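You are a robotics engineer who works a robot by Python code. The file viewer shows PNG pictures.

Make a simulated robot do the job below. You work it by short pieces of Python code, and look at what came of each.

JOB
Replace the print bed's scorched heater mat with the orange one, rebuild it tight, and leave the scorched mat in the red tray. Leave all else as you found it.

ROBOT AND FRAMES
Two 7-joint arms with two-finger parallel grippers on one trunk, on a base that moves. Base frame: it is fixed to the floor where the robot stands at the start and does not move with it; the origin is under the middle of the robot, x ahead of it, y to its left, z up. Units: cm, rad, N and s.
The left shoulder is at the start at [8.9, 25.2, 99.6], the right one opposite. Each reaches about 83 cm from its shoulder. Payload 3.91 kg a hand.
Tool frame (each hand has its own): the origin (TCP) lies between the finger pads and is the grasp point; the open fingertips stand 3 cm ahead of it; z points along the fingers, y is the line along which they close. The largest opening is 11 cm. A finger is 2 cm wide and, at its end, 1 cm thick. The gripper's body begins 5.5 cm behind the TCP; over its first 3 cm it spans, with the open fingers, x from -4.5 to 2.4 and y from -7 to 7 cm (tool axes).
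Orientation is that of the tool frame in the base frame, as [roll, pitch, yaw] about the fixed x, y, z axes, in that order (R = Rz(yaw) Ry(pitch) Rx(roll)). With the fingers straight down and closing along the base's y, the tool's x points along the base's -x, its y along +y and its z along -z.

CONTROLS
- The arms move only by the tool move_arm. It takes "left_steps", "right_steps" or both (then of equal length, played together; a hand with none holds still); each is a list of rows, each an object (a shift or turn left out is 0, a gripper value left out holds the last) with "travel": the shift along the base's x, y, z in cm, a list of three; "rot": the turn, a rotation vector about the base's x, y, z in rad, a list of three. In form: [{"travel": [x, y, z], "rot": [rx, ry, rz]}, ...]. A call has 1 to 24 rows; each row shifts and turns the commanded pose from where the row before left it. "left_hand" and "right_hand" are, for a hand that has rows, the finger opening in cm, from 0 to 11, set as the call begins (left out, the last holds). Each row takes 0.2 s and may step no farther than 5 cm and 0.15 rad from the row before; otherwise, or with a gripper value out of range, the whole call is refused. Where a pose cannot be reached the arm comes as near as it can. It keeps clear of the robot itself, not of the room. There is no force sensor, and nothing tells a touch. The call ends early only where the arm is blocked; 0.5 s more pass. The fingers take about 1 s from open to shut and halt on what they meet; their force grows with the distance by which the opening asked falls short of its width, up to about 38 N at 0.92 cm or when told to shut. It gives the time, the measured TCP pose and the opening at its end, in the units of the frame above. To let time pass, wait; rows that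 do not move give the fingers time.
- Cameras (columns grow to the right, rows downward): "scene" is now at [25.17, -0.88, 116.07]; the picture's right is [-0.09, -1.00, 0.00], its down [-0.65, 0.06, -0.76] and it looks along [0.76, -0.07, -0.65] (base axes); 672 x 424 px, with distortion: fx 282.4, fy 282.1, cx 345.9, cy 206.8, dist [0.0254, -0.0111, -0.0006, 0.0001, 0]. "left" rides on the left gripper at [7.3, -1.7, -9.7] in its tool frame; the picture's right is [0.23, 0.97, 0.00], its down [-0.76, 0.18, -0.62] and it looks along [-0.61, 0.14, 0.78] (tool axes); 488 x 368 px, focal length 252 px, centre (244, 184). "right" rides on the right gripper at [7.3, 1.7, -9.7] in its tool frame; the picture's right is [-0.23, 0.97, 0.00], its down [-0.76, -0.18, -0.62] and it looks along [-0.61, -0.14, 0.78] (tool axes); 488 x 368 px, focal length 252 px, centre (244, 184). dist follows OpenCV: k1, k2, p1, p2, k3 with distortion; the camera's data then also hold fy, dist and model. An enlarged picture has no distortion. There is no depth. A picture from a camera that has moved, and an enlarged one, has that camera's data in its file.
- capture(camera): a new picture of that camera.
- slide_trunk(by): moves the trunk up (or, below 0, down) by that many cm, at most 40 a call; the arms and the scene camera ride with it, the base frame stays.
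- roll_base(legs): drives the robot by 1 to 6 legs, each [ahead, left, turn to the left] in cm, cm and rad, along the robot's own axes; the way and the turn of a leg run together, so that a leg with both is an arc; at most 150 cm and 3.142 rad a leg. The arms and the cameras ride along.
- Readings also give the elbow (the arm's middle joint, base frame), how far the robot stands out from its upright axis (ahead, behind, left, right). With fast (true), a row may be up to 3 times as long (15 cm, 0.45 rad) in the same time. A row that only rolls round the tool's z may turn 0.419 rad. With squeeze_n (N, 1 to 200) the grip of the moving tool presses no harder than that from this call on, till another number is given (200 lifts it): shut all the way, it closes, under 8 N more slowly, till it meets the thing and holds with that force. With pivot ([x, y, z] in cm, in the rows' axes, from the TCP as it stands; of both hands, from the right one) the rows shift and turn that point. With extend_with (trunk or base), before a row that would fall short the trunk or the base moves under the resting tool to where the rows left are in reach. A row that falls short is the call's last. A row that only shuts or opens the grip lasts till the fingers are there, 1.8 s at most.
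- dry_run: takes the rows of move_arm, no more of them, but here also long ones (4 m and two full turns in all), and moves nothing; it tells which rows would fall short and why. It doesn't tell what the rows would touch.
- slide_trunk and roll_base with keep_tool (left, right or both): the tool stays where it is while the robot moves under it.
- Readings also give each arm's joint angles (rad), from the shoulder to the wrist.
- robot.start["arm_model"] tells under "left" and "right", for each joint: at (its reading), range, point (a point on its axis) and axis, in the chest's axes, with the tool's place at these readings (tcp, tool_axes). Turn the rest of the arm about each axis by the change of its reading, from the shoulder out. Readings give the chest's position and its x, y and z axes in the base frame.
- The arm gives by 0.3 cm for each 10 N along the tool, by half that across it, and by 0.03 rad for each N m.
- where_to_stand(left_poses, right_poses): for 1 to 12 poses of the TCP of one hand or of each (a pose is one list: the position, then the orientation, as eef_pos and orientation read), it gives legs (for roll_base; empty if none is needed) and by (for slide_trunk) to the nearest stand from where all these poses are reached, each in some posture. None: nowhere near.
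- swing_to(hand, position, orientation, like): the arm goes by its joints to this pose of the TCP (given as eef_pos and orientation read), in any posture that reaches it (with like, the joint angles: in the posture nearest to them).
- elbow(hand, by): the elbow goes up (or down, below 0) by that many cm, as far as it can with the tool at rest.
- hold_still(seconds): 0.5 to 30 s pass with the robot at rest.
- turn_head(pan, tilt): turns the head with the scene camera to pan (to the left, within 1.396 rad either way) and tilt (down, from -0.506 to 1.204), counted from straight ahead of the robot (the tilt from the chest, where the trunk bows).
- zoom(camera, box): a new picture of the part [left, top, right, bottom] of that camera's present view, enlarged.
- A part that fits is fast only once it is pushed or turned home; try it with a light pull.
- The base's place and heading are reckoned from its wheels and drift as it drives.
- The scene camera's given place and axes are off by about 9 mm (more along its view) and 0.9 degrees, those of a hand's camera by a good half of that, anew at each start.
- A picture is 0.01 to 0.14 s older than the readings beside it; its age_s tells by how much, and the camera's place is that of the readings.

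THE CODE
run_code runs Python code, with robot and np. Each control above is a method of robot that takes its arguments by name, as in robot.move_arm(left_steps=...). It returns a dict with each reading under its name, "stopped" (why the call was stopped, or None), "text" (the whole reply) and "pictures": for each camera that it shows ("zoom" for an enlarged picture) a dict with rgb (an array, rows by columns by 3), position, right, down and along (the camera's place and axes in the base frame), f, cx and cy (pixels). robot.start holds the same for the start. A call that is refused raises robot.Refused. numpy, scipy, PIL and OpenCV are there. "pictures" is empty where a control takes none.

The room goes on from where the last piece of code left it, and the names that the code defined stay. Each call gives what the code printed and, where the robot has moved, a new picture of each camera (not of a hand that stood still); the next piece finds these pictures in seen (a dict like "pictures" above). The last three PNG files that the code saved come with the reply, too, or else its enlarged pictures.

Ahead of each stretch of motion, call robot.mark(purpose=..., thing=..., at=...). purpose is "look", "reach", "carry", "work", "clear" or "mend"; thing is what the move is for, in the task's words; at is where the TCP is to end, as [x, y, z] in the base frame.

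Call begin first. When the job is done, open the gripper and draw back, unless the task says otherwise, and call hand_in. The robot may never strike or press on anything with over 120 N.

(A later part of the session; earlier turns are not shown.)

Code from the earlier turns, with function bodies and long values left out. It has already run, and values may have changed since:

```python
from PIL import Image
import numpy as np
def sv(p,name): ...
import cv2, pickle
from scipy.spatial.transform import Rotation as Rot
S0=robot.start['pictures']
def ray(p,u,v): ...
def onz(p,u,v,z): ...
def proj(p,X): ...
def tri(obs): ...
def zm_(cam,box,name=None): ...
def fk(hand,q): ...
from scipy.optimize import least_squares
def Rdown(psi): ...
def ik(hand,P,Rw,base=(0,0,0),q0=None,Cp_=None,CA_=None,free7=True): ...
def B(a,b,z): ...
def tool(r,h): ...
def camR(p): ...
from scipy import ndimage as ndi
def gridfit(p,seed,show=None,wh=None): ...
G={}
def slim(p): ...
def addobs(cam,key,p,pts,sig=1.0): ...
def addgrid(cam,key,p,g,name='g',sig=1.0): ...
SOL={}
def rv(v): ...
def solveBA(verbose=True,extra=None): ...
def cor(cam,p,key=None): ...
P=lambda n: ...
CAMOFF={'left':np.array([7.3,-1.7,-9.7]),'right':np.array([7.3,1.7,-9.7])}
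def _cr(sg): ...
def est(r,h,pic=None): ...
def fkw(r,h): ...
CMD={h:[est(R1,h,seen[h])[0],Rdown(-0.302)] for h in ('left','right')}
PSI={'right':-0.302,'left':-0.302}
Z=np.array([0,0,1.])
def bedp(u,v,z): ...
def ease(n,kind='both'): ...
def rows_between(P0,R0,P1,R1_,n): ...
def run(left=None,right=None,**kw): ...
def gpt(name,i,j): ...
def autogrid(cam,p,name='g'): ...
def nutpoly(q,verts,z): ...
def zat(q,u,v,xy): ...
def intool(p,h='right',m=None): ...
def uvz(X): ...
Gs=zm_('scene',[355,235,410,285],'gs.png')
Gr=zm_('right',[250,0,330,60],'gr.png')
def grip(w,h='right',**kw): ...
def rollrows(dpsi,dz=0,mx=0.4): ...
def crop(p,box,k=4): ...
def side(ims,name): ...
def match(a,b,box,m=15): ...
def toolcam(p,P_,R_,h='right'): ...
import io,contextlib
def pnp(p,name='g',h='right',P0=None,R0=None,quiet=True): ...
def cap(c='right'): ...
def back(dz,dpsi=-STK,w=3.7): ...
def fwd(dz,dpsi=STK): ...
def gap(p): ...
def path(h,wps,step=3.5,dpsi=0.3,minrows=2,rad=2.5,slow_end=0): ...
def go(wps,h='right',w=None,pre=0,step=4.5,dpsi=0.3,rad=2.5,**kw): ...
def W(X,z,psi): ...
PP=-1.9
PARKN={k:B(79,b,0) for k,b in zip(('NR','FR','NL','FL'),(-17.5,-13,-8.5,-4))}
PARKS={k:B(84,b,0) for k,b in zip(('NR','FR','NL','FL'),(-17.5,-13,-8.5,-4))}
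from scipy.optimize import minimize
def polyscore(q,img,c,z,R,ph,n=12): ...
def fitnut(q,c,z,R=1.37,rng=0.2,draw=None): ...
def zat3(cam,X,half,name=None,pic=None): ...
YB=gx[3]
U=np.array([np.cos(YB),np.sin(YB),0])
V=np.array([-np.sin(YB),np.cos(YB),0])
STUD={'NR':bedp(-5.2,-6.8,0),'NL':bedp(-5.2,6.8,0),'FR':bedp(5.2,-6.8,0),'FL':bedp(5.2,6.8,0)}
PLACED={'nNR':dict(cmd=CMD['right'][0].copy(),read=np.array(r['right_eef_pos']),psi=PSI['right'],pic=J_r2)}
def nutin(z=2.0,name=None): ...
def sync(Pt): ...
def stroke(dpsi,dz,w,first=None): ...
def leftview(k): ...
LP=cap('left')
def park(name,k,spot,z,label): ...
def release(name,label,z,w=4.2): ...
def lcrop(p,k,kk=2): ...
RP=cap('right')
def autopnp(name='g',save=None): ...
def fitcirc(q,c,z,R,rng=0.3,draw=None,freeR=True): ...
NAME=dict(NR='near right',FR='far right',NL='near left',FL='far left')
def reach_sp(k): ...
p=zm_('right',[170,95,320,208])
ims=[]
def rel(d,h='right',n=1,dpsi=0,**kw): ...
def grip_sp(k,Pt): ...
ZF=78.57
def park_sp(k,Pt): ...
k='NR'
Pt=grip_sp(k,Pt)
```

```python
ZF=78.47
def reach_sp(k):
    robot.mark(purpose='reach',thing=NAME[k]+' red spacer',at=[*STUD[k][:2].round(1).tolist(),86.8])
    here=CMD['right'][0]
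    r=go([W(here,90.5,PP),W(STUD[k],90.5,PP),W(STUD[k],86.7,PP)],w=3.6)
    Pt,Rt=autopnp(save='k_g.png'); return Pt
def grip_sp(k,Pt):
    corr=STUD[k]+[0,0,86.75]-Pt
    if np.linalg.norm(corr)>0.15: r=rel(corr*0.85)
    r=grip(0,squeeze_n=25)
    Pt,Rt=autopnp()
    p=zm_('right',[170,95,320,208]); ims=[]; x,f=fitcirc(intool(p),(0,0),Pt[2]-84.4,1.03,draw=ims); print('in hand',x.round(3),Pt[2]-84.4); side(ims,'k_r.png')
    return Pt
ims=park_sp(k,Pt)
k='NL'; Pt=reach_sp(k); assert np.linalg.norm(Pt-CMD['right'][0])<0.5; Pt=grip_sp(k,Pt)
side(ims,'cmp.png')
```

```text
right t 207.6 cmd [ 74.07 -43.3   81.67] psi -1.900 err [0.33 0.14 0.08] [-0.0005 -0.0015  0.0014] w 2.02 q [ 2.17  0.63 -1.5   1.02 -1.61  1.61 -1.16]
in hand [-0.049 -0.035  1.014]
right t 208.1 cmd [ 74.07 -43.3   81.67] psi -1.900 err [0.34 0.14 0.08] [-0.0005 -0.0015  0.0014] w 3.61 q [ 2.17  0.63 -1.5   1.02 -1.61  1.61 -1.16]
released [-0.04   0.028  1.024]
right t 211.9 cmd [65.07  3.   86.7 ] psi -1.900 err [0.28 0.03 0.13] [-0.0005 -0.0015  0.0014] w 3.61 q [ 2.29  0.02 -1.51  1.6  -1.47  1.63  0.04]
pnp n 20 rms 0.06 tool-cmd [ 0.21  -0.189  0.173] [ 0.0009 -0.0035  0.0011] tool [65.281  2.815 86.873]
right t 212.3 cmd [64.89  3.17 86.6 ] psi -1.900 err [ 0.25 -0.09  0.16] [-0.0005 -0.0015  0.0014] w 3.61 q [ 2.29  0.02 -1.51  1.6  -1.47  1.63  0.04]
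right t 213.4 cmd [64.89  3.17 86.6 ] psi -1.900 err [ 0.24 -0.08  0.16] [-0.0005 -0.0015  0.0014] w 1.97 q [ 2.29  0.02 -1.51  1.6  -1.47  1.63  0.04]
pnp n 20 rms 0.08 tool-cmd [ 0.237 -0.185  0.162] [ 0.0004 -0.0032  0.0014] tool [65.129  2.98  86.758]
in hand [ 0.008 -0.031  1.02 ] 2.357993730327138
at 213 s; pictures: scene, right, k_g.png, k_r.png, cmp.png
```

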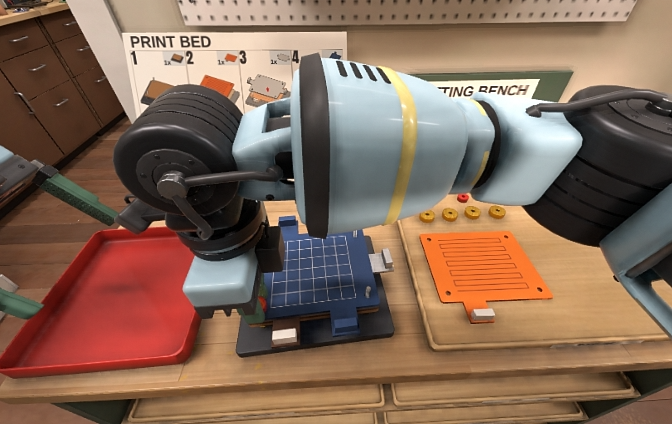

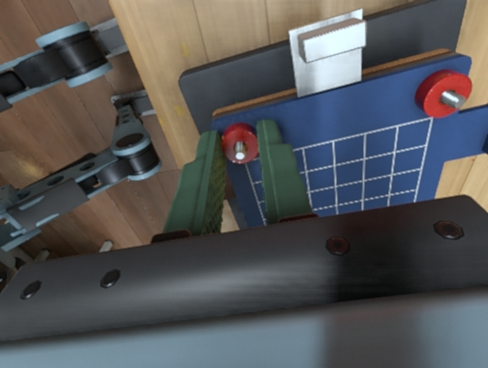

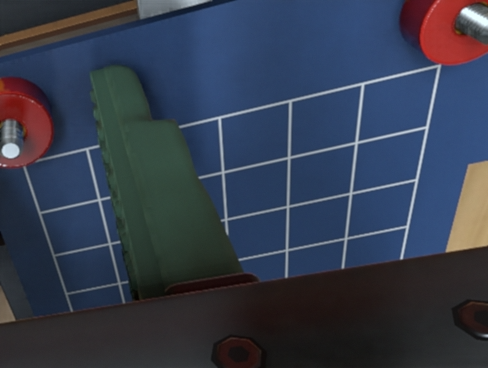

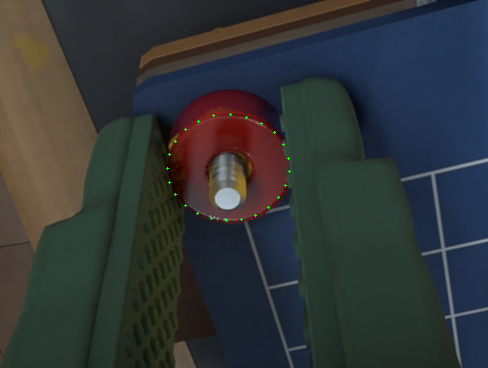

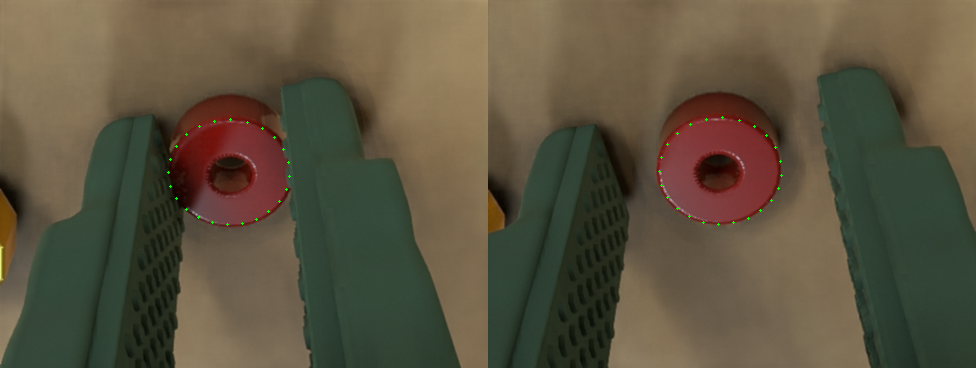

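```python
CMD['right'][0]+=np.array([0.2,-0.1,0.13]); ZF=78.57
ims=park_sp(k,Pt)
k='FL'; Pt=reach_sp(k); assert np.linalg.norm(Pt-CMD['right'][0])<0.5; Pt=grip_sp(k,Pt)
ims+=park_sp(k,Pt)
side([i.crop((120,50,340,270)) for i in ims],'cmp.png')
K_s=zm_('scene',[220,205,405,360],'k_s.png')
K_l=zm_('left',[185,130,315,215],'k_l.png')
```

```text
right t 216.7 cmd [ 76.93 -34.77  81.82] psi -1.900 err [-0.2  -0.11  0.03] [-0.0012 -0.0034  0.0014] w 1.97 q [ 2.2   0.52 -1.52  1.09 -1.6   1.61 -0.98]
in hand [ 0.004 -0.036  1.015]
right t 217.3 cmd [ 76.93 -34.77  81.82] psi -1.900 err [-0.15 -0.18 -0.16] [-0.0012 -0.0034  0.0014] w 3.58 q [ 2.2   0.52 -1.52  1.09 -1.6   1.61 -0.97]
released [-0.103 -0.066  1.031]
right t 220.5 cmd [75.05  0.08 86.7 ] psi -1.900 err [-0.14  0.11  0.06] [-0.0012 -0.0034  0.0014] w 3.58 q [ 2.27 -0.07 -1.49  1.16 -1.53  1.67 -0.31]
pnp n 15 rms 0.04 tool-cmd [-0.142 -0.028 -0.074] [ 0.0004 -0.0043  0.0004] tool [74.908  0.048 86.626]
right t 221.2 cmd [75.17  0.1  86.81] psi -1.900 err [-0.03  0.13  0.02] [-0.0012 -0.0034  0.0014] w 3.58 q [ 2.27 -0.07 -1.49  1.15 -1.53  1.67 -0.31]
right t 222.6 cmd [75.17  0.1  86.81] psi -1.900 err [-0.04  0.13  0.03] [-0.0012 -0.0034  0.0014] w 1.97 q [ 2.27 -0.07 -1.49  1.15 -1.53  1.67 -0.31]
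pnp n 14 rms 0.08 tool-cmd [-0.117 -0.047 -0.101] [ 0.0004 -0.0044  0.0024] tool [75.054  0.053 86.704]
in hand [-0.051 -0.028  1.016] 2.304155249790341
right t 225.6 cmd [ 78.36 -30.5   81.77] psi -1.900 err [-0.3   0.27 -0.11] [-0.0012 -0.0034  0.0014] w 1.97 q [ 2.18  0.43 -1.5   1.08 -1.62  1.62 -0.9 ]
in hand [-0.01  -0.029  1.043]
right t 226.1 cmd [ 78.36 -30.5   81.77] psi -1.900 err [-0.3   0.28 -0.13] [-0.0012 -0.0034  0.0014] w 3.59 q [ 2.18  0.43 -1.5   1.08 -1.62  1.62 -0.9 ]
released [-0.02  -0.012  1.052]
at 226 s; pictures: scene, right, cmp.png, k_s.png, k_l.png
```

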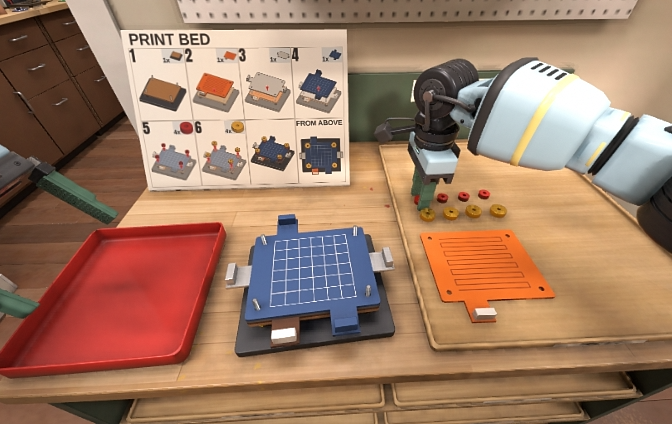

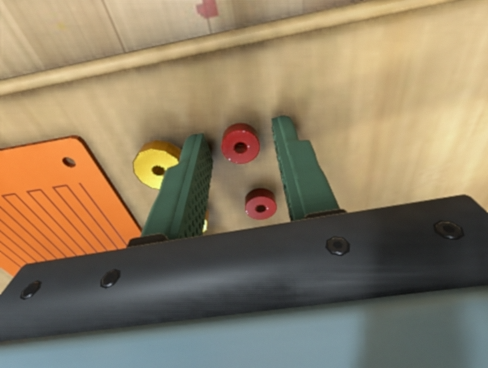

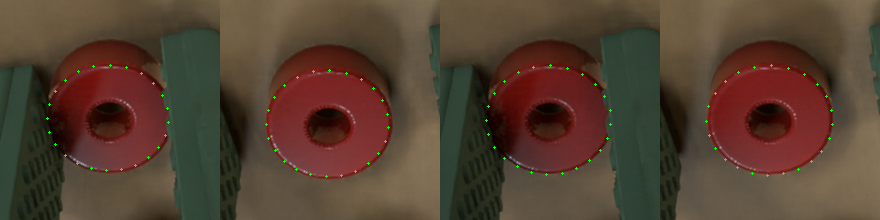

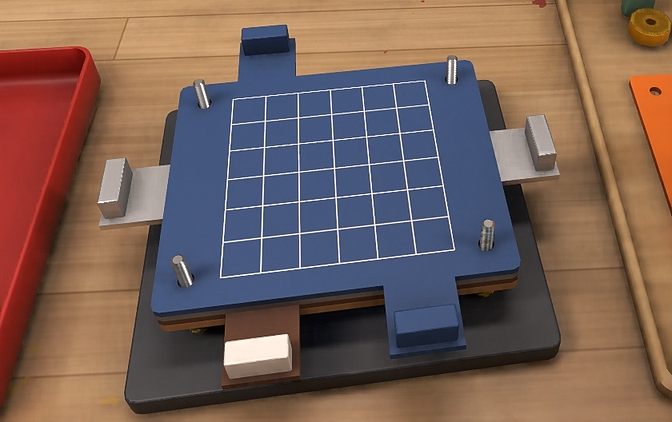

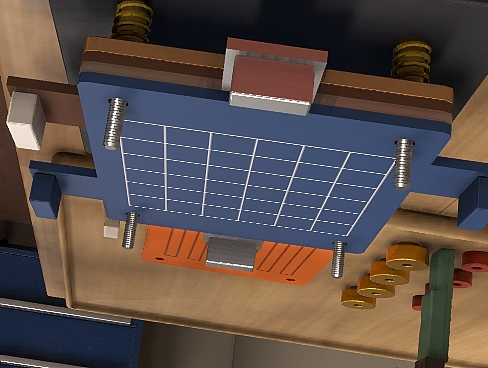

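```python
G['K_s']=autogrid('scene',K_s)
PB=YB-np.pi/2
blk=bedp(-9.0,-3.5,0)
robot.mark(purpose='reach',thing='blue plate',at=[*blk[:2].round(1).tolist(),86.75])
here=CMD['right'][0]
r=go([W(here,90.5,PP),W(blk,90.5,PB),W(blk,86.85,PB)],w=3.0)
Pt,Rt=autopnp(save='k_g.png'); print(uvz(Pt).round(2))
p=zm_('right',[170,95,320,208],'k_r.png')
sv(zat3('left',blk+[0,0,84.5],41,pic=LP),'k_l.png')
```

```text
pred [[453.0, 250.0], [424.0, 81.0], [232.0, 99.0], [219.0, 277.0]]
grid 336 rms cells 0.005 49
right t 229.2 cmd [58.52 -5.81 86.85] psi -1.856 err [-0.21  0.15 -0.07] [ 0.0022 -0.0033  0.0026] w 3.01 q [ 2.29  0.34 -1.47  2.02 -1.44  1.65  0.1 ]
pnp n 22 rms 0.16 tool-cmd [-0.269  0.03  -0.006] [ 0.0024 -0.0029  0.0013] tool [58.256 -5.78  86.844]
[-9.27 -3.55 86.84]
at 229 s; pictures: scene, right, k_g.png, k_r.png, k_l.png
```

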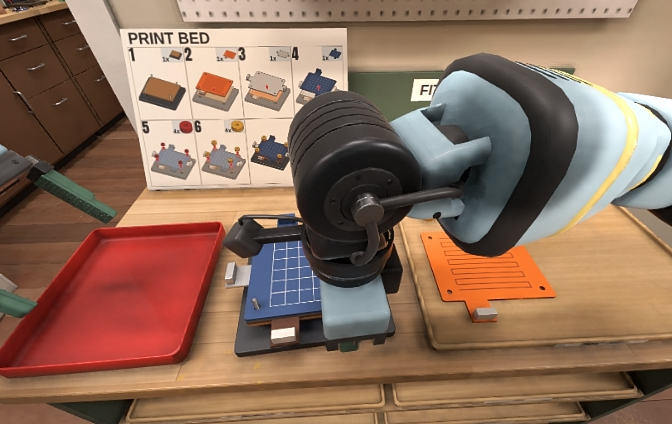

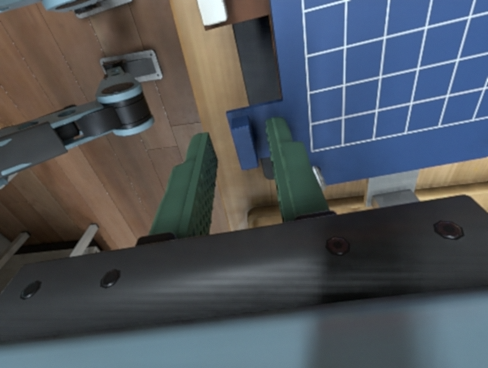

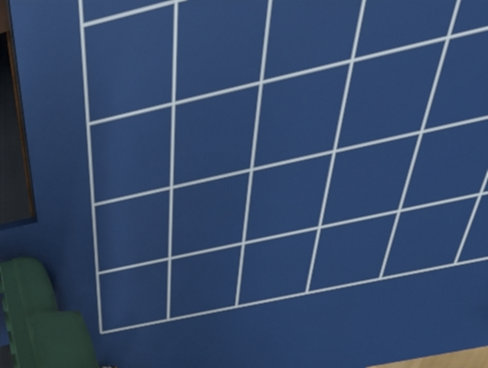

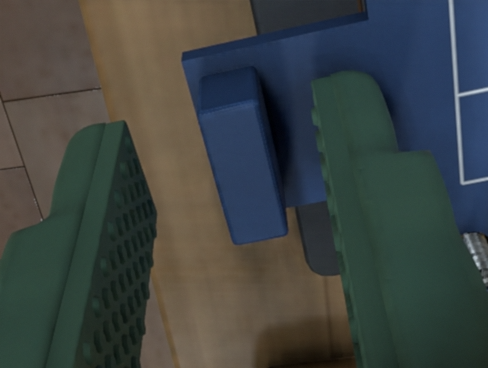

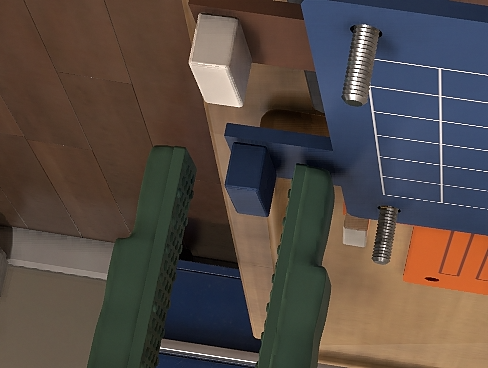

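```python
qt=intool(p); C4=np.array([onz(qt,u,v,Pt[2]-84.92) for u,v in [(199,112),(260,99),(288,235),(233,245)]]); print(C4.round(2),C4.mean(0).round(2))
c=C4.mean(0); corr=CMD['right'][1]@np.array([c[0],c[1],0])+[0,0,86.72-Pt[2]]; print(corr)
r=rel(corr)
r=grip(0,squeeze_n=200)
def plate_in_tool(P0,R0,box=[290,0,488,160],save=None):
    """pose of the grid (centre, axes u v z) in the tool frame, from a guess"""
    p=zm_('right',box,save); q=intool(p); c=SOL['cell'][0]
    ks=[(i,j) for i in range(7) for j in range(7)]; M=lambda ks:np.array([[(i-3)*c,(j-3)*c,0] for i,j in ks])
    X=M(ks)@R0.T+P0; uv=proj(q,X); dep=(X-q['position'])@q['along']
    with contextlib.redirect_stdout(io.StringIO()): g=gridfit(p,{k:u for k,u,d in zip(ks,uv,dep) if d>3})
    Mg=M(list(g)); uv=np.array(list(g.values()))
    s=least_squares(lambda x:(proj(q,Mg@(rv(x[3:])@R0).T+P0+x[:3])-uv).ravel(),np.zeros(6))
    P1,R1_=P0+s.x[:3],rv(s.x[3:])@R0
    print('plate in tool n',len(g),'rms %.2f'%np.sqrt(np.mean(s.fun**2)),P1.round(3),'rot vs nominal',Rot.from_matrix(R1_@RNOM.T).as_rotvec().round(4))
    return P1,R1_
RBED=np.array([U,V,Z]).T
RNOM=Rdown(PB).T@RBED; PNOM=Rdown(PB).T@(bedp(0,0,83.557)-(blk+[0,0,86.72]))
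print(PNOM)
BL0=plate_in_tool(PNOM,RNOM); BLcmd0=CMD['right'][0].copy(); BLread0=r['right_eef_pos']
Pt,Rt=autopnp()
BLpic0=cap('right'); p=zm_('right',[170,95,320,208],'k_r.png')
L0=zm_('left',[185,130,315,215],'k_l.png')
```

```text
[[ 1.34 -0.17  1.92]
 [ 1.35  0.79  1.92]
 [-1.23  0.74  1.92]
 [-1.22 -0.23  1.92]] [0.06 0.28 1.92]
[ 0.28568909 -0.02139108 -0.12424533]
right t 229.7 cmd [58.81 -5.83 86.73] psi -1.856 err [-0.16  0.11 -0.18] [ 0.0044 -0.0029  0.0046] w 3.01 q [ 2.28  0.33 -1.47  2.   -1.44  1.65  0.09]
right t 230.5 cmd [58.81 -5.83 86.73] psi -1.856 err [-0.18  0.11 -0.18] [ 0.0044 -0.0029  0.0046] w 0.95 q [ 2.28  0.33 -1.47  2.   -1.44  1.65  0.09]
[3.5   9.    3.163]
plate in tool n 23 rms 0.14 [3.42  9.011 3.055] rot vs nominal [ 0.001  -0.0037  0.0025]
pnp n 23 rms 0.14 tool-cmd [-0.278  0.068 -0.135] [ 0.003  -0.002   0.0025] tool [58.532 -5.763 86.591]
at 231 s; pictures: scene, right, k_r.png, k_l.png
```

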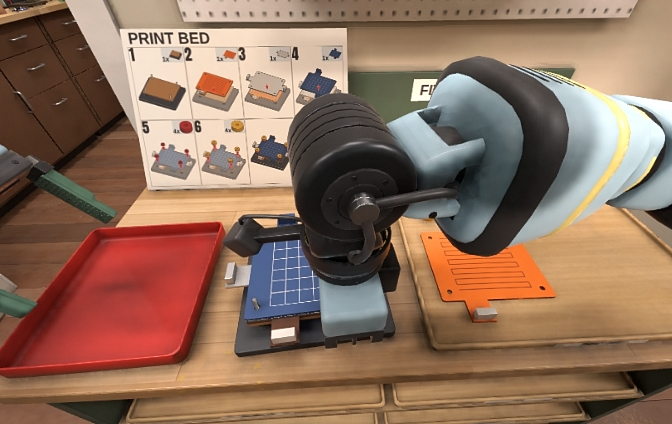

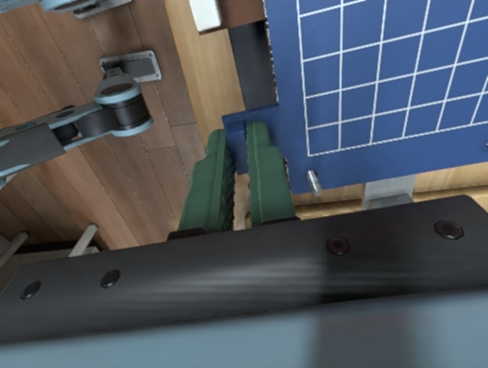

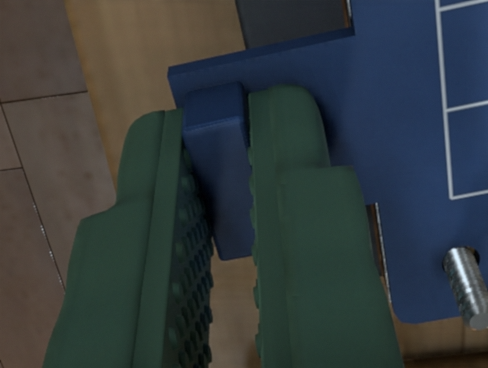

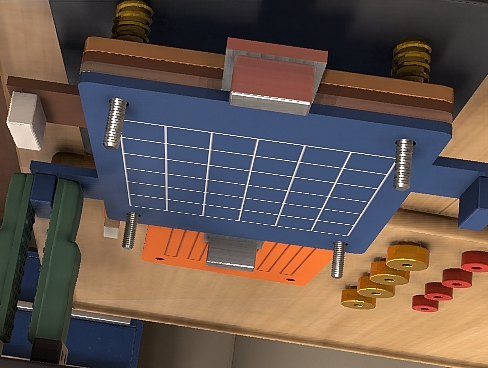

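```python
robot.mark(purpose='carry',thing='blue plate',at=[*blk[:2].round(1).tolist(),90])
r=run(right=[dict(travel=[0,0,d]) for d in (0.15,0.25,0.3,0.3,0.2)])
BL1=plate_in_tool(*BL0)
L1=zm_('left',[185,130,315,215],'k_l.png')
```

```text
right t 232.0 cmd [58.81 -5.83 87.93] psi -1.856 err [-0.05  0.09 -0.09] [0.0032 0.0038 0.0036] w 0.95 q [ 2.31  0.33 -1.47  1.99 -1.41  1.65  0.08]
plate in tool n 23 rms 0.14 [3.419 9.011 3.06 ] rot vs nominal [ 0.0016 -0.0037  0.0026]
at 232 s; pictures: scene, right, k_l.png
```

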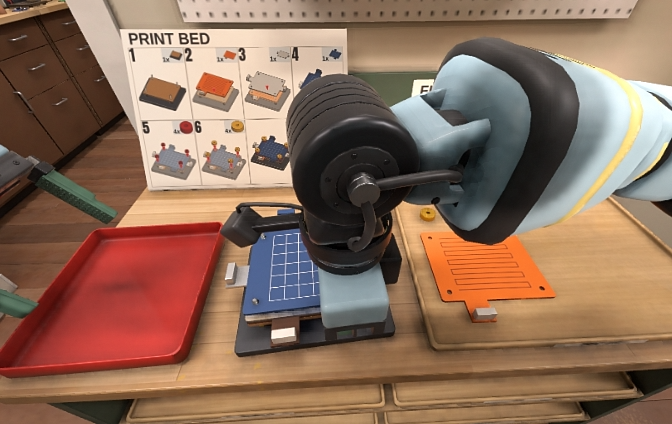

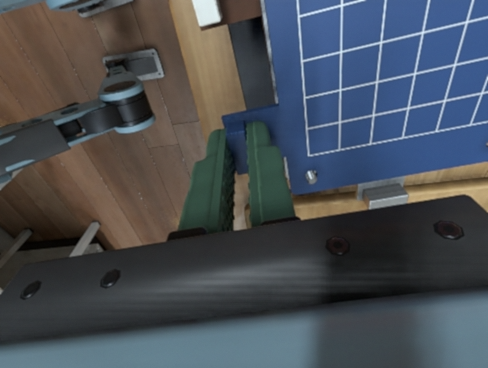

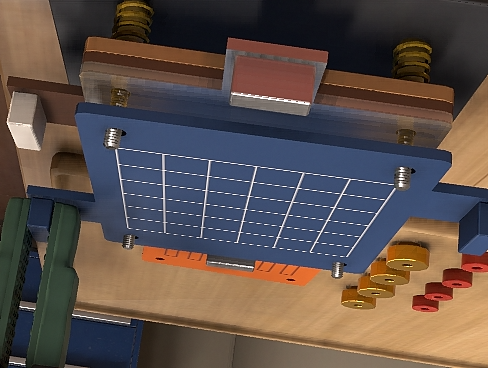

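```python
MC=np.mean([P(n) for n in ('mNL','mNR','mFR','mFL')],0); MC[2]=0
YM=np.arctan2(*((P('mFL')+P('mFR')-P('mNL')-P('mNR'))[:2][::-1])); YM2=np.arctan2(*((P('mFL')-P('mFR')+P('mNL')-P('mNR'))[:2][::-1]))-np.pi/2
print(MC,YM,YM2); YM=(YM+YM2)/2
UM=np.array([np.cos(YM),np.sin(YM),0]);VM=np.array([-np.sin(YM),np.cos(YM),0])
def trp(u,v,z=0): return MC+u*UM+v*VM+z*Z
def ortho(q,u0,u1,v0,v1,z,ppc=10,frame=None):
    f=frame or trp
    us=np.arange(u1,u0,-1/ppc); vs=np.arange(v1,v0,-1/ppc); uu,vv=np.meshgrid(us,vs,indexing='ij')
    X=f(uu.reshape(-1,1),vv.reshape(-1,1),z); uv=proj(q,X).reshape(len(us),len(vs),2).astype(np.float32)
    im=cv2.remap(q['rgb'],uv[...,0],uv[...,1],cv2.INTER_LINEAR)
    for u in range(int(np.ceil(u0/5))*5,int(u1)+1,5):
        y=int((u1-u)*ppc); cv2.line(im,(0,y),(8,y),(0,255,255),1); cv2.putText(im,str(u),(10,y+4),0,0.4,(0,255,255))
    for v in range(int(np.ceil(v0/5))*5,int(v1)+1,5):
        x=int((v1-v)*ppc); cv2.line(im,(x,0),(x,8),(0,255,255),1); cv2.putText(im,str(v),(x-8,20),0,0.4,(0,255,255))
    return Image.fromarray(im)
side([ortho(cor('scene',cap('scene')),-18,42,-42,18,78.8),ortho(cor('scene',S0['scene']),-18,42,-42,18,78.8)],'o.png')
for k_ in PARKN: print(k_,((PARKN[k_]-MC)@UM).round(1),((PARKN[k_]-MC)@VM).round(1),((PARKS[k_]-MC)@UM).round(1),((PARKS[k_]-MC)@VM).round(1))
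```

```text
[ 61.60157975 -30.75131817   0.        ] -0.3664567663334322 -0.3707986313694196
NR 11.2 -7.4 16.2 -7.2
FR 11.0 -2.9 15.9 -2.7
NL 10.8 1.5 15.7 1.8
FL 10.5 6.0 15.5 6.3
at 232 s; pictures: o.png
```

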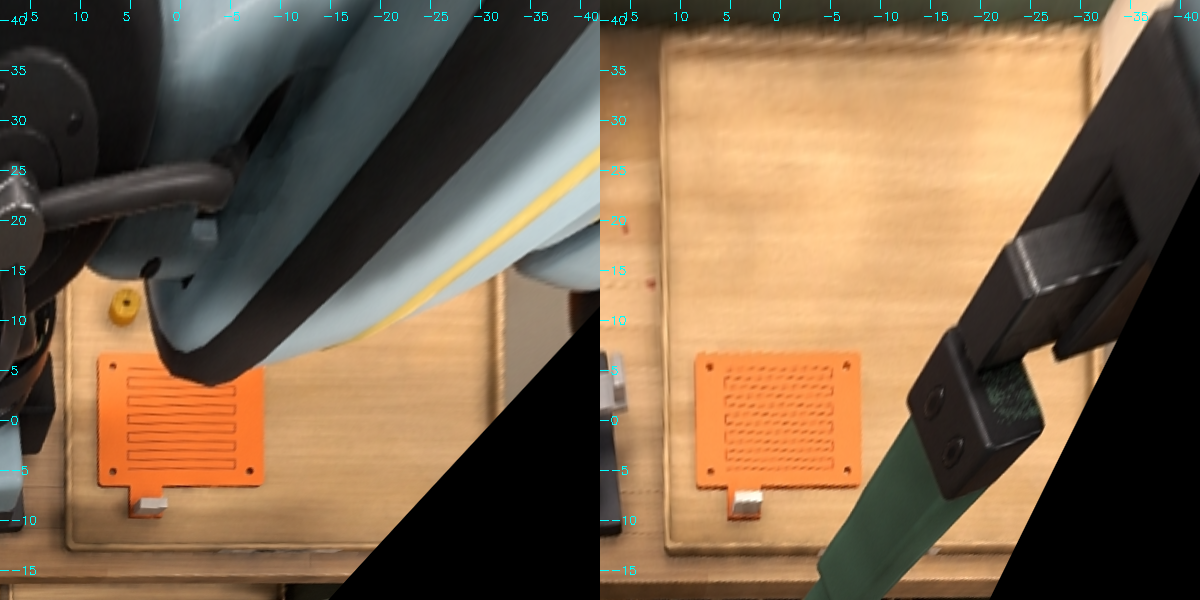

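```python
PM=YM-np.pi/2
BSP=trp(-8.7,-23.2)
robot.mark(purpose='carry',thing='blue plate',at=[*BSP[:2].round(1).tolist(),82.0])
here=CMD['right'][0]
wps=[W(here,92,PB),W(BSP,89,PM),W(BSP,82.15,PM)]
rows=path('right',wps,step=3.5,rad=1.5); print(len(rows),[round(x['travel'][2],2) for x in rows],[round(np.linalg.norm(x['travel'][:2]),2) for x in rows])
print(robot.dry_run(right_steps=rows)['text'])
r=go(wps,step=3.5,rad=1.5)
BL2=plate_in_tool(*BL1)
M_s=zm_('scene',[220,205,405,360],'k_s.png')
p=zm_('right',[150,60,488,255],'k_r.png')
```

```text
19 [0.96, 1.89, 1.08, -0.22, -0.22, -0.22, -0.22, -0.22, -0.22, -0.22, -0.22, -0.22, -0.22, -0.22, -0.22, -1.35, -2.83, -1.89, -0.96] [np.float64(0.0), np.float64(0.02), np.float64(2.2), np.float64(3.38), np.float64(3.38), np.float64(3.38), np.float64(3.38), np.float64(3.38), np.float64(3.38), np.float64(3.38), np.float64(3.38), np.float64(3.38), np.float64(3.38), np.float64(3.38), np.float64(3.38), np.float64(2.72), np.float64(0.02), np.float64(0.0), np.float64(0.0)]
every row is in reach
right t 236.3 cmd [ 45.13 -49.26  82.15] psi -1.939 err [-0.46 -0.05 -0.16] [ 0.0022 -0.0026  0.0018] w 0.95 q [ 2.03  1.59 -1.36  2.02 -1.55  1.6  -1.07]
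plate in tool n 23 rms 0.14 [3.422 9.01  3.058] rot vs nominal [ 0.0018 -0.0033  0.0025]
at 236 s; pictures: scene, right, k_s.png, k_r.png
```

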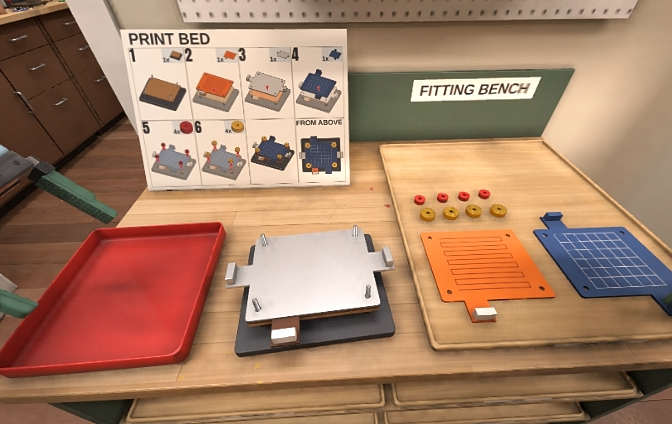

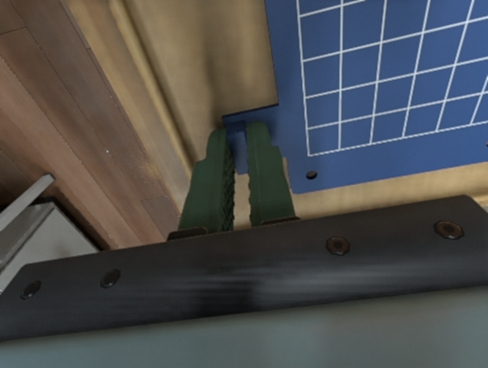

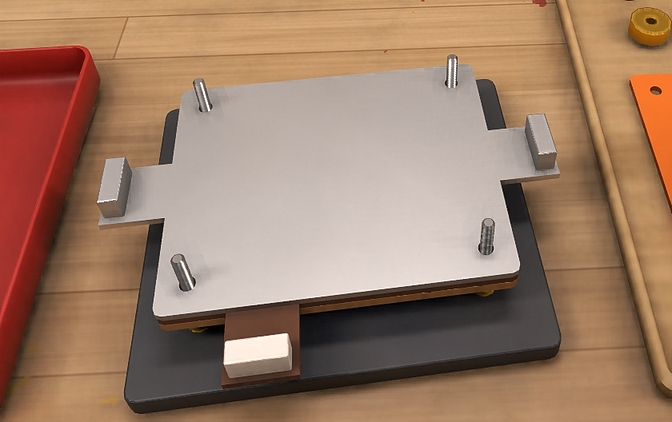

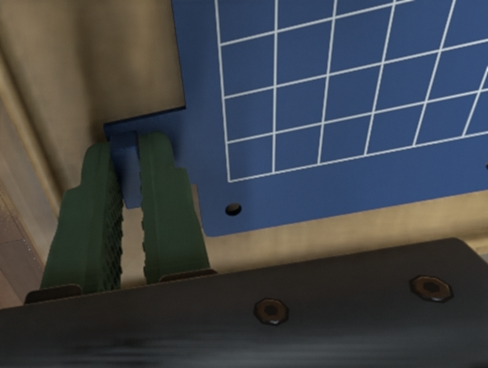

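```python
robot.mark(purpose='clear',thing='blue plate',at=[*BSP[:2].round(1).tolist(),88])
r=grip(3.0)
BL3=plate_in_tool(*BL2); PLACED['blue']=dict(cmd=CMD['right'][0].copy(),read=np.array(r['right_eef_pos']),psi=PSI['right'],pose=BL3)
print(r['right_eef_pos'],fkw(r,'right')[0].round(2),est(r,'right',cap('right'))[0].round(2))
qg=cor('scene',Gs,'c'); print([uvz(onz(qg,u,v,84.57)).round(2) for u,v in [(341,95),(393,90),(431,209),(376,215)]])
print('tab',[uvz(onz(qg,u,v,83.2)).round(2) for u,v in [(260,297),(441,277),(224,142)]])
qg=cor('right',Gr,'c'); print([uvz(onz(qg,u,v,84.57)).round(2) for u,v in [(257,260),(337,267)]])
S_NR=zat3('scene',STUD['NR']+[0,0,84],56); S_FR=zat3('scene',STUD['FR']+[0,0,84],56)
S_NL=zat3('scene',STUD['NL']+[0,0,84],56); S_FL=zat3('scene',STUD['FL']+[0,0,84],56)
ims=[]
for k_,p in (('NL',S_NL),('NR',S_NR),('FL',S_FL),('FR',S_FR)):
    q=cor('scene',p); im=p['rgb'].copy()
    for z,R in ((85.3,0.2),(83.2,0.365)):
        a=np.arange(16)*np.pi/8
        for u,v in proj(q,STUD[k_]+np.c_[R*np.cos(a),R*np.sin(a),np.full(16,z)]): cv2.circle(im,(int(round(u)),int(round(v))),0,(255,0,0),-1)
    c=proj(q,STUD[k_]+[0,0,84.2])[0].astype(int); ims.append(Image.fromarray(im).crop((c[0]-50,c[1]-60,c[0]+50,c[1]+60)).resize((300,360),Image.BICUBIC))
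side(ims,'studs.png')
```

```text
right t 236.8 cmd [ 45.13 -49.26  82.15] psi -1.939 err [-0.45 -0.05 -0.16] [ 0.0022 -0.0026  0.0018] w 3.03 q [ 2.03  1.59 -1.36  2.02 -1.55  1.6  -1.07]
plate in tool n 22 rms 0.12 [3.408 8.993 3.055] rot vs nominal [ 0.0014 -0.0032  0.0027]
[44.68, -49.31, 81.99] [ 44.66 -49.23  81.99] [ 44.64 -49.29  81.96]
[array([  1.17, -10.16,  84.57]), array([  1.16, -11.05,  84.57]), array([ -1.32, -11.05,  84.57]), array([ -1.32, -10.15,  84.57])]
tab [array([-1.67, -8.3 , 83.2 ]), array([ -1.66, -11.29,  83.2 ]), array([ 1.52, -8.33, 83.2 ])]
[array([ -1.27, -10.16,  84.57]), array([ -1.25, -11.08,  84.57])]
at 237 s; pictures: scene, right, studs.png
```

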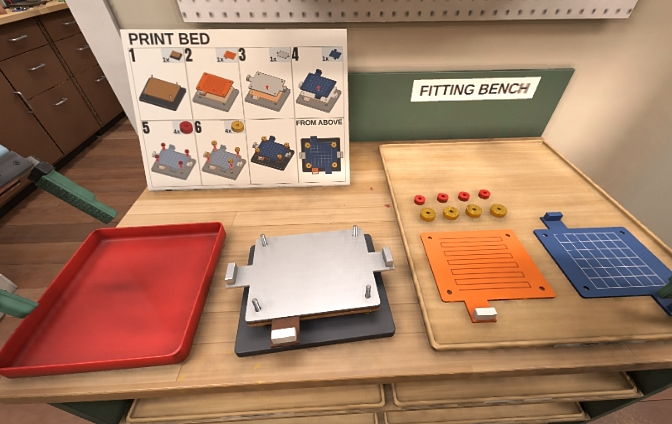

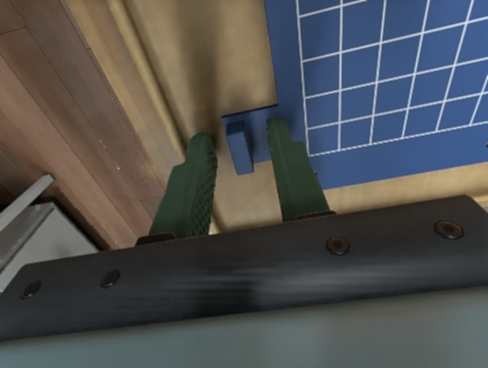

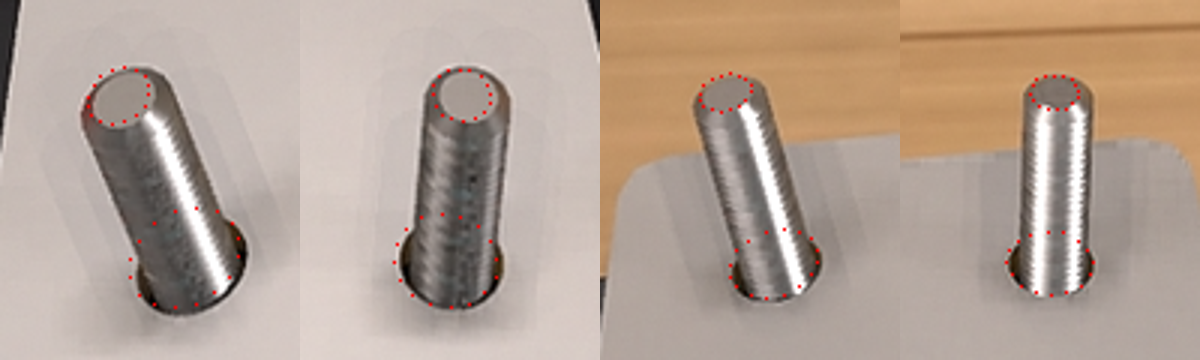

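```python
def meas(r,h='right'):
    return np.mean([np.array(r[h+'_eef_pos']),fkw(r,h)[0],cap(h)['position']-CMD[h][1]@CAMOFF[h]],0)
sync(meas(r)+[0.15,0,0.03]); PLACED['blue']['meas']=meas(r)
gblk=bedp(0,-10.6,0)
robot.mark(purpose='reach',thing='grey plate',at=[*gblk[:2].round(1).tolist(),86.4])
here=CMD['right'][0]
r=go([W(here,90.5,PM+0.1),W(gblk,90.5,YB),W(gblk,86.55,YB)])
print(meas(r).round(2),uvz(meas(r)).round(2))
p=zm_('right',[170,95,320,208],'k_r.png')
sv(zat3('scene',gblk+[0,0,84.5],56),'k_s.png')
sv(zat3('left',gblk+[0,0,84.5],41,pic=LP),'k_l.png')
```

```text
right t 240.2 cmd [ 65.16 -15.16  86.55] psi -0.285 err [0.06 0.34 0.04] [-0.0008 -0.0008  0.0028] w 3.03 q [ 2.26  0.48 -1.47  1.8  -1.49  1.69 -1.84]
[ 65.23 -14.89  86.55] [ -0.01 -10.33  86.55]
at 240 s; pictures: scene, right, k_r.png, k_s.png, k_l.png
```

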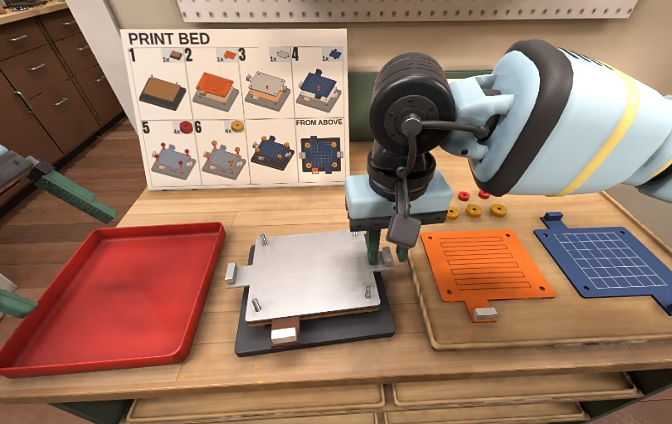

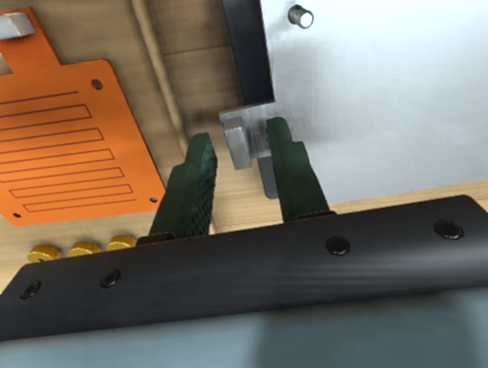

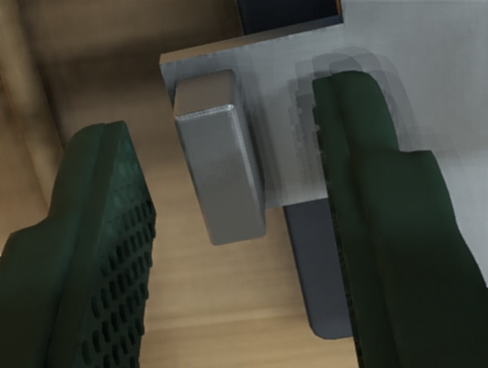

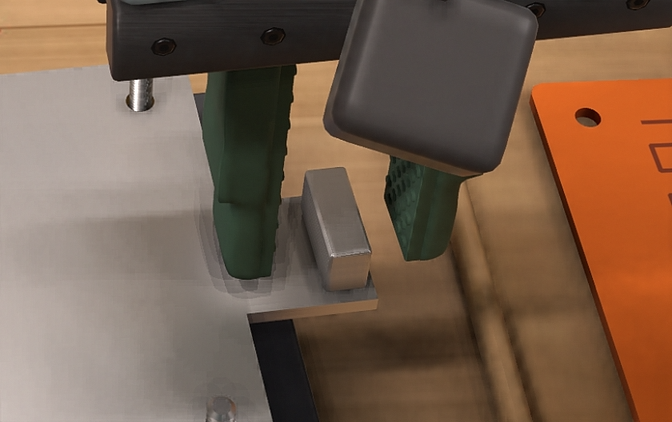

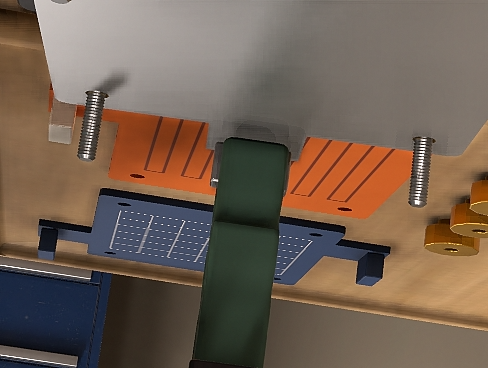

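```python
qt=intool(p); C4=np.array([onz(qt,u,v,86.55-84.57) for u,v in [(174,117),(236,103),(266,236),(213,246)]]); print(C4.round(2),C4.mean(0).round(2))
c=C4.mean(0); corr=CMD['right'][1]@np.array([c[0],c[1],0])*0.9+[0,0,-0.15]; print(corr)
r=rel(corr); r=grip(0)
GR0=dict(cmd=CMD['right'][0].copy(),meas=meas(r),full=cap('right'),blk=zm_('right',[170,95,320,208],'k_r.png'),stud=zm_('right',[255,0,355,75],'k_g.png'),edge=zm_('right',[300,130,488,272]),sc=zm_('scene',[220,205,405,360],'k_s.png'),l=zm_('left',[185,130,315,215]))
print(uvz(GR0['meas']).round(2))
```

```text
[[ 1.32 -0.58  1.98]
 [ 1.34  0.41  1.98]
 [-1.2   0.36  1.98]
 [-1.2  -0.58  1.98]] [ 0.06 -0.1   1.98]
[-0.08027955 -0.06863407 -0.15      ]
right t 240.7 cmd [ 65.08 -15.22  86.4 ] psi -0.285 err [0.19 0.18 0.07] [ 0.0003 -0.0011  0.0028] w 3.03 q [ 2.25  0.49 -1.47  1.81 -1.49  1.69 -1.84]
right t 241.7 cmd [ 65.08 -15.22  86.4 ] psi -0.285 err [0.18 0.18 0.06] [ 0.0003 -0.0011  0.0028] w 0.97 q [ 2.25  0.49 -1.47  1.81 -1.49  1.69 -1.84]
[ -0.03 -10.47  86.41]
at 242 s; pictures: scene, right, k_r.png, k_g.png, k_s.png
```

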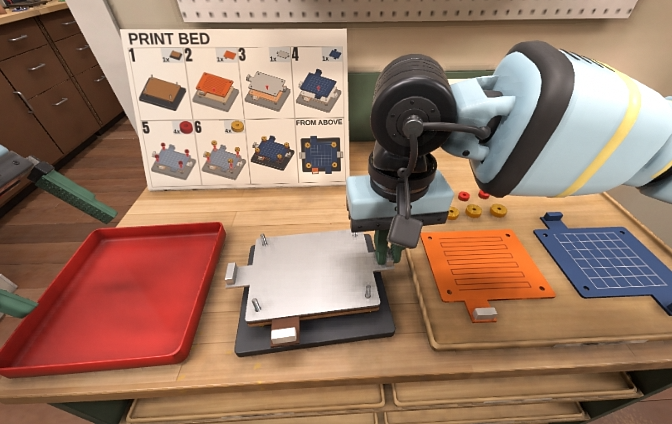

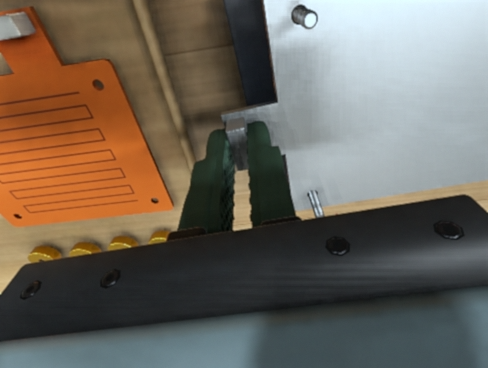

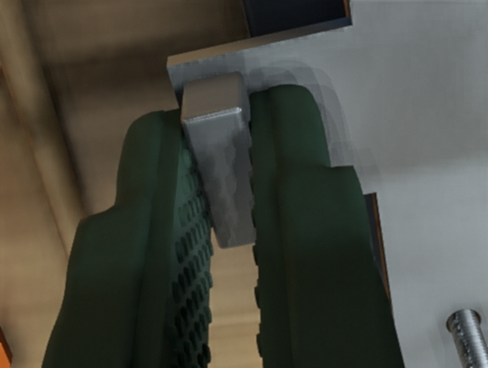

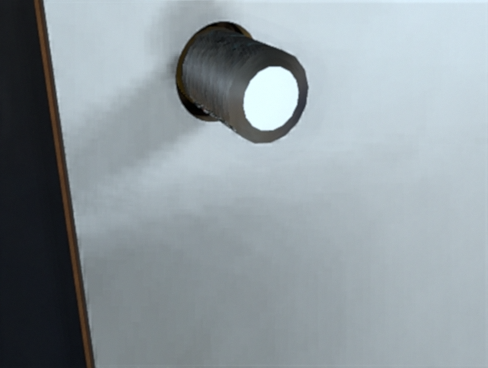

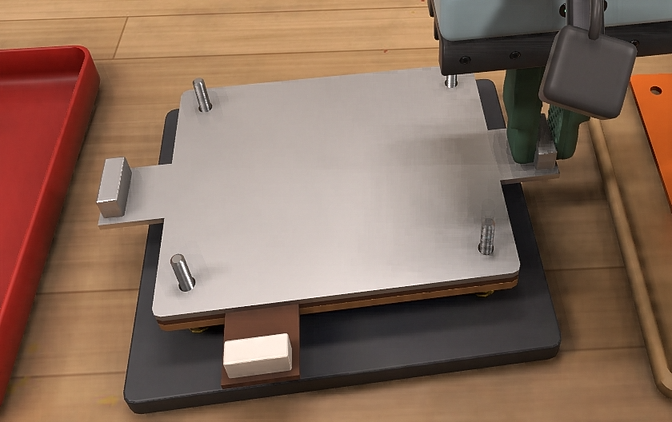

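```python
robot.mark(purpose='carry',thing='grey plate',at=[*gblk[:2].round(1).tolist(),89.6])
r=run(right=[dict(travel=[0,0,d]) for d in (0.15,0.3,0.45,0.5,0.5,0.5,0.5,0.3)])
GR1=dict(cmd=CMD['right'][0].copy(),meas=meas(r),full=cap('right'),blk=zm_('right',[170,95,320,208]),stud=zm_('right',[255,0,355,75],'k_g.png'),edge=zm_('right',[300,130,488,272]),sc=zm_('scene',[220,185,405,340],'k_s.png'),l=zm_('left',[185,130,315,225],'k_l.png'))
print(uvz(GR1['meas']).round(2))
```

```text
right t 243.6 cmd [ 65.08 -15.22  89.6 ] psi -0.285 err [ 0.21  0.24 -0.09] [-0.0118  0.0045  0.0028] w 1.01 q [ 2.3   0.48 -1.44  1.78 -1.44  1.74 -1.84]
[  0.07 -10.41  89.49]
at 244 s; pictures: scene, right, k_g.png, k_s.png, k_l.png
```

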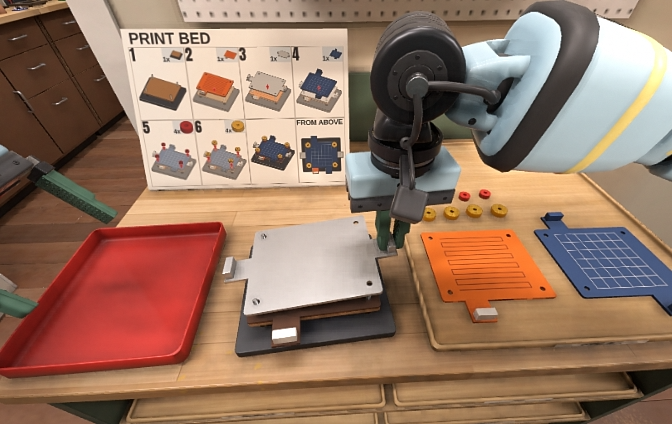

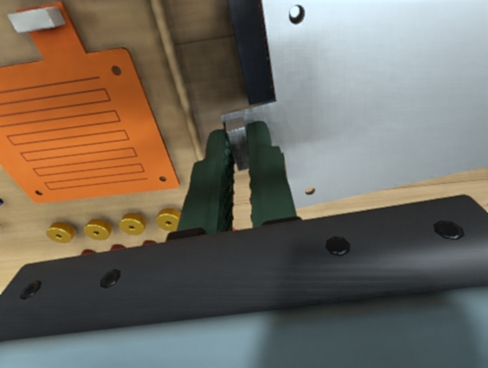

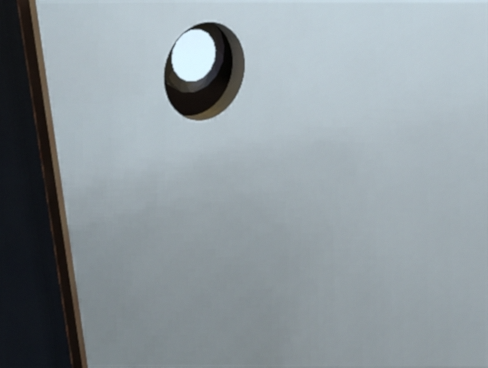

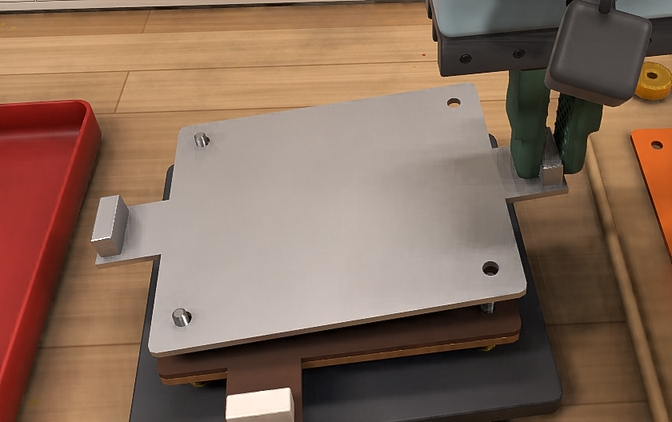

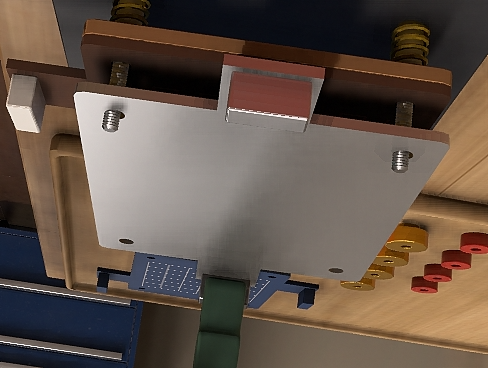

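```python
def tiltrows(w,piv,n,extra=(0,0,0)):
    """turn by rotation vector w about the point TCP+piv"""
    w=np.array(w,float); piv=np.array(piv,float); rows=[]; prev=np.zeros(3)
    for i in range(n):
        cur=piv-rv(w*(i+1)/n)@piv+np.array(extra)*(i+1)/n; rows.append(dict(travel=(cur-prev).tolist(),rot=(w/n).tolist())); prev=cur
    return rows
robot.mark(purpose='carry',thing='grey plate',at=[*gblk[:2].round(1).tolist(),89.6])
r=run(right=tiltrows(0.08*U,[0,0,-3.0],4))
GR2=dict(cmd=CMD['right'][0].copy(),R=CMD['right'][1].copy(),meas=meas(r),full=cap('right'),blk=zm_('right',[170,95,320,208]),stud=zm_('right',[255,0,355,75],'k_g.png'),edge=zm_('right',[300,130,488,272]),sc=zm_('scene',[220,185,405,340],'k_s.png'),l=zm_('left',[185,130,315,225],'k_l.png'))
print(uvz(GR2['meas']).round(2))
```

```text
right t 244.8 cmd [ 65.01 -15.45  89.59] psi -0.285 err [0.09 0.3  0.05] [-0.0115  0.0013  0.0058] w 1.06 q [ 2.28  0.52 -1.4   1.81 -1.44  1.69 -1.86]
[ -0.02 -10.64  89.59]
at 245 s; pictures: scene, right, k_g.png, k_s.png, k_l.png
```

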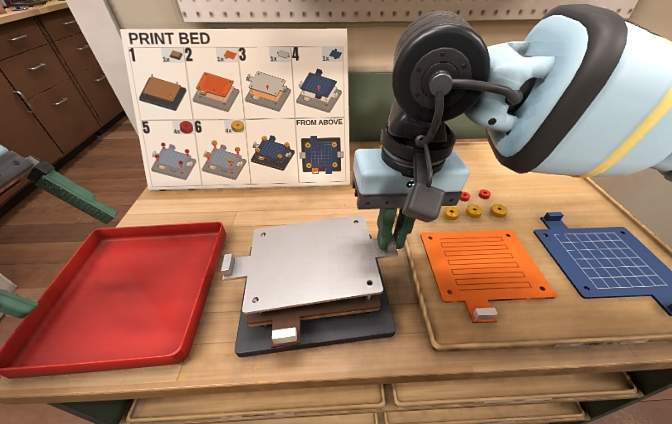

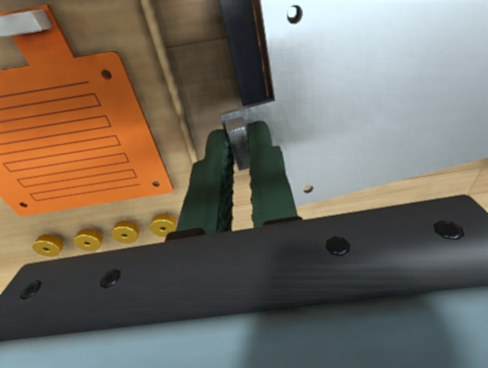

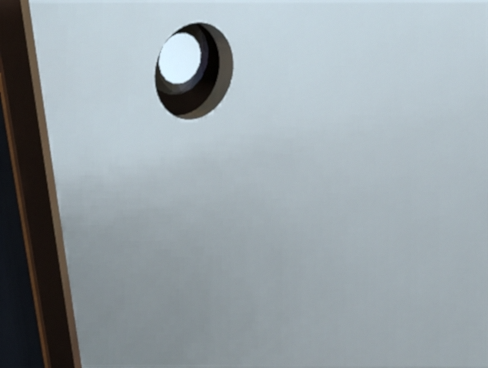

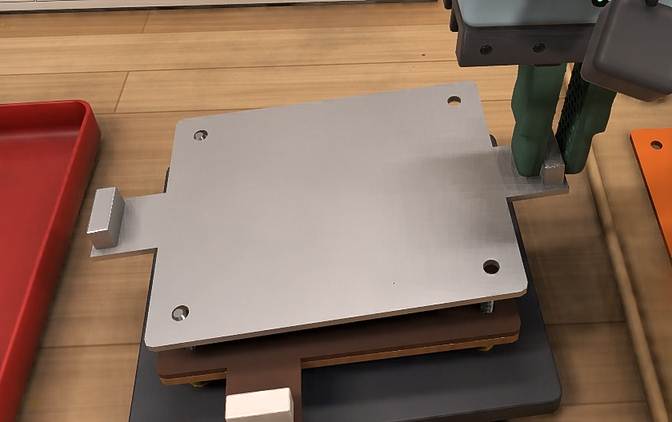

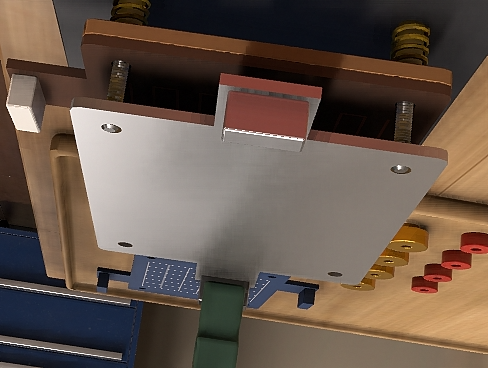

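```python
def closeups(ks=('NL','FL'),z=85.3,name='studs.png'):
    ims=[]
    for k_ in ks:
        for cam,half in (('scene',56),('left',41)):
            p=zat3(cam,STUD[k_]+[0,0,z],half); c=proj(cor(cam,p),STUD[k_]+[0,0,z])[0].astype(int)
            ims.append(Image.fromarray(p['rgb']).crop((c[0]-45,c[1]-55,c[0]+45,c[1]+55)).resize((360,440),Image.BICUBIC))
    side(ims,name)
closeups()
side([Image.fromarray(g['blk']['rgb']).crop((120,30,380,300)) for g in (GR0,GR1,GR2)],'cmp.png')
sv(zat3('scene',gblk+[0,0,87],56),'k_s.png')
```

```text
at 245 s; pictures: studs.png, cmp.png, k_s.png
```

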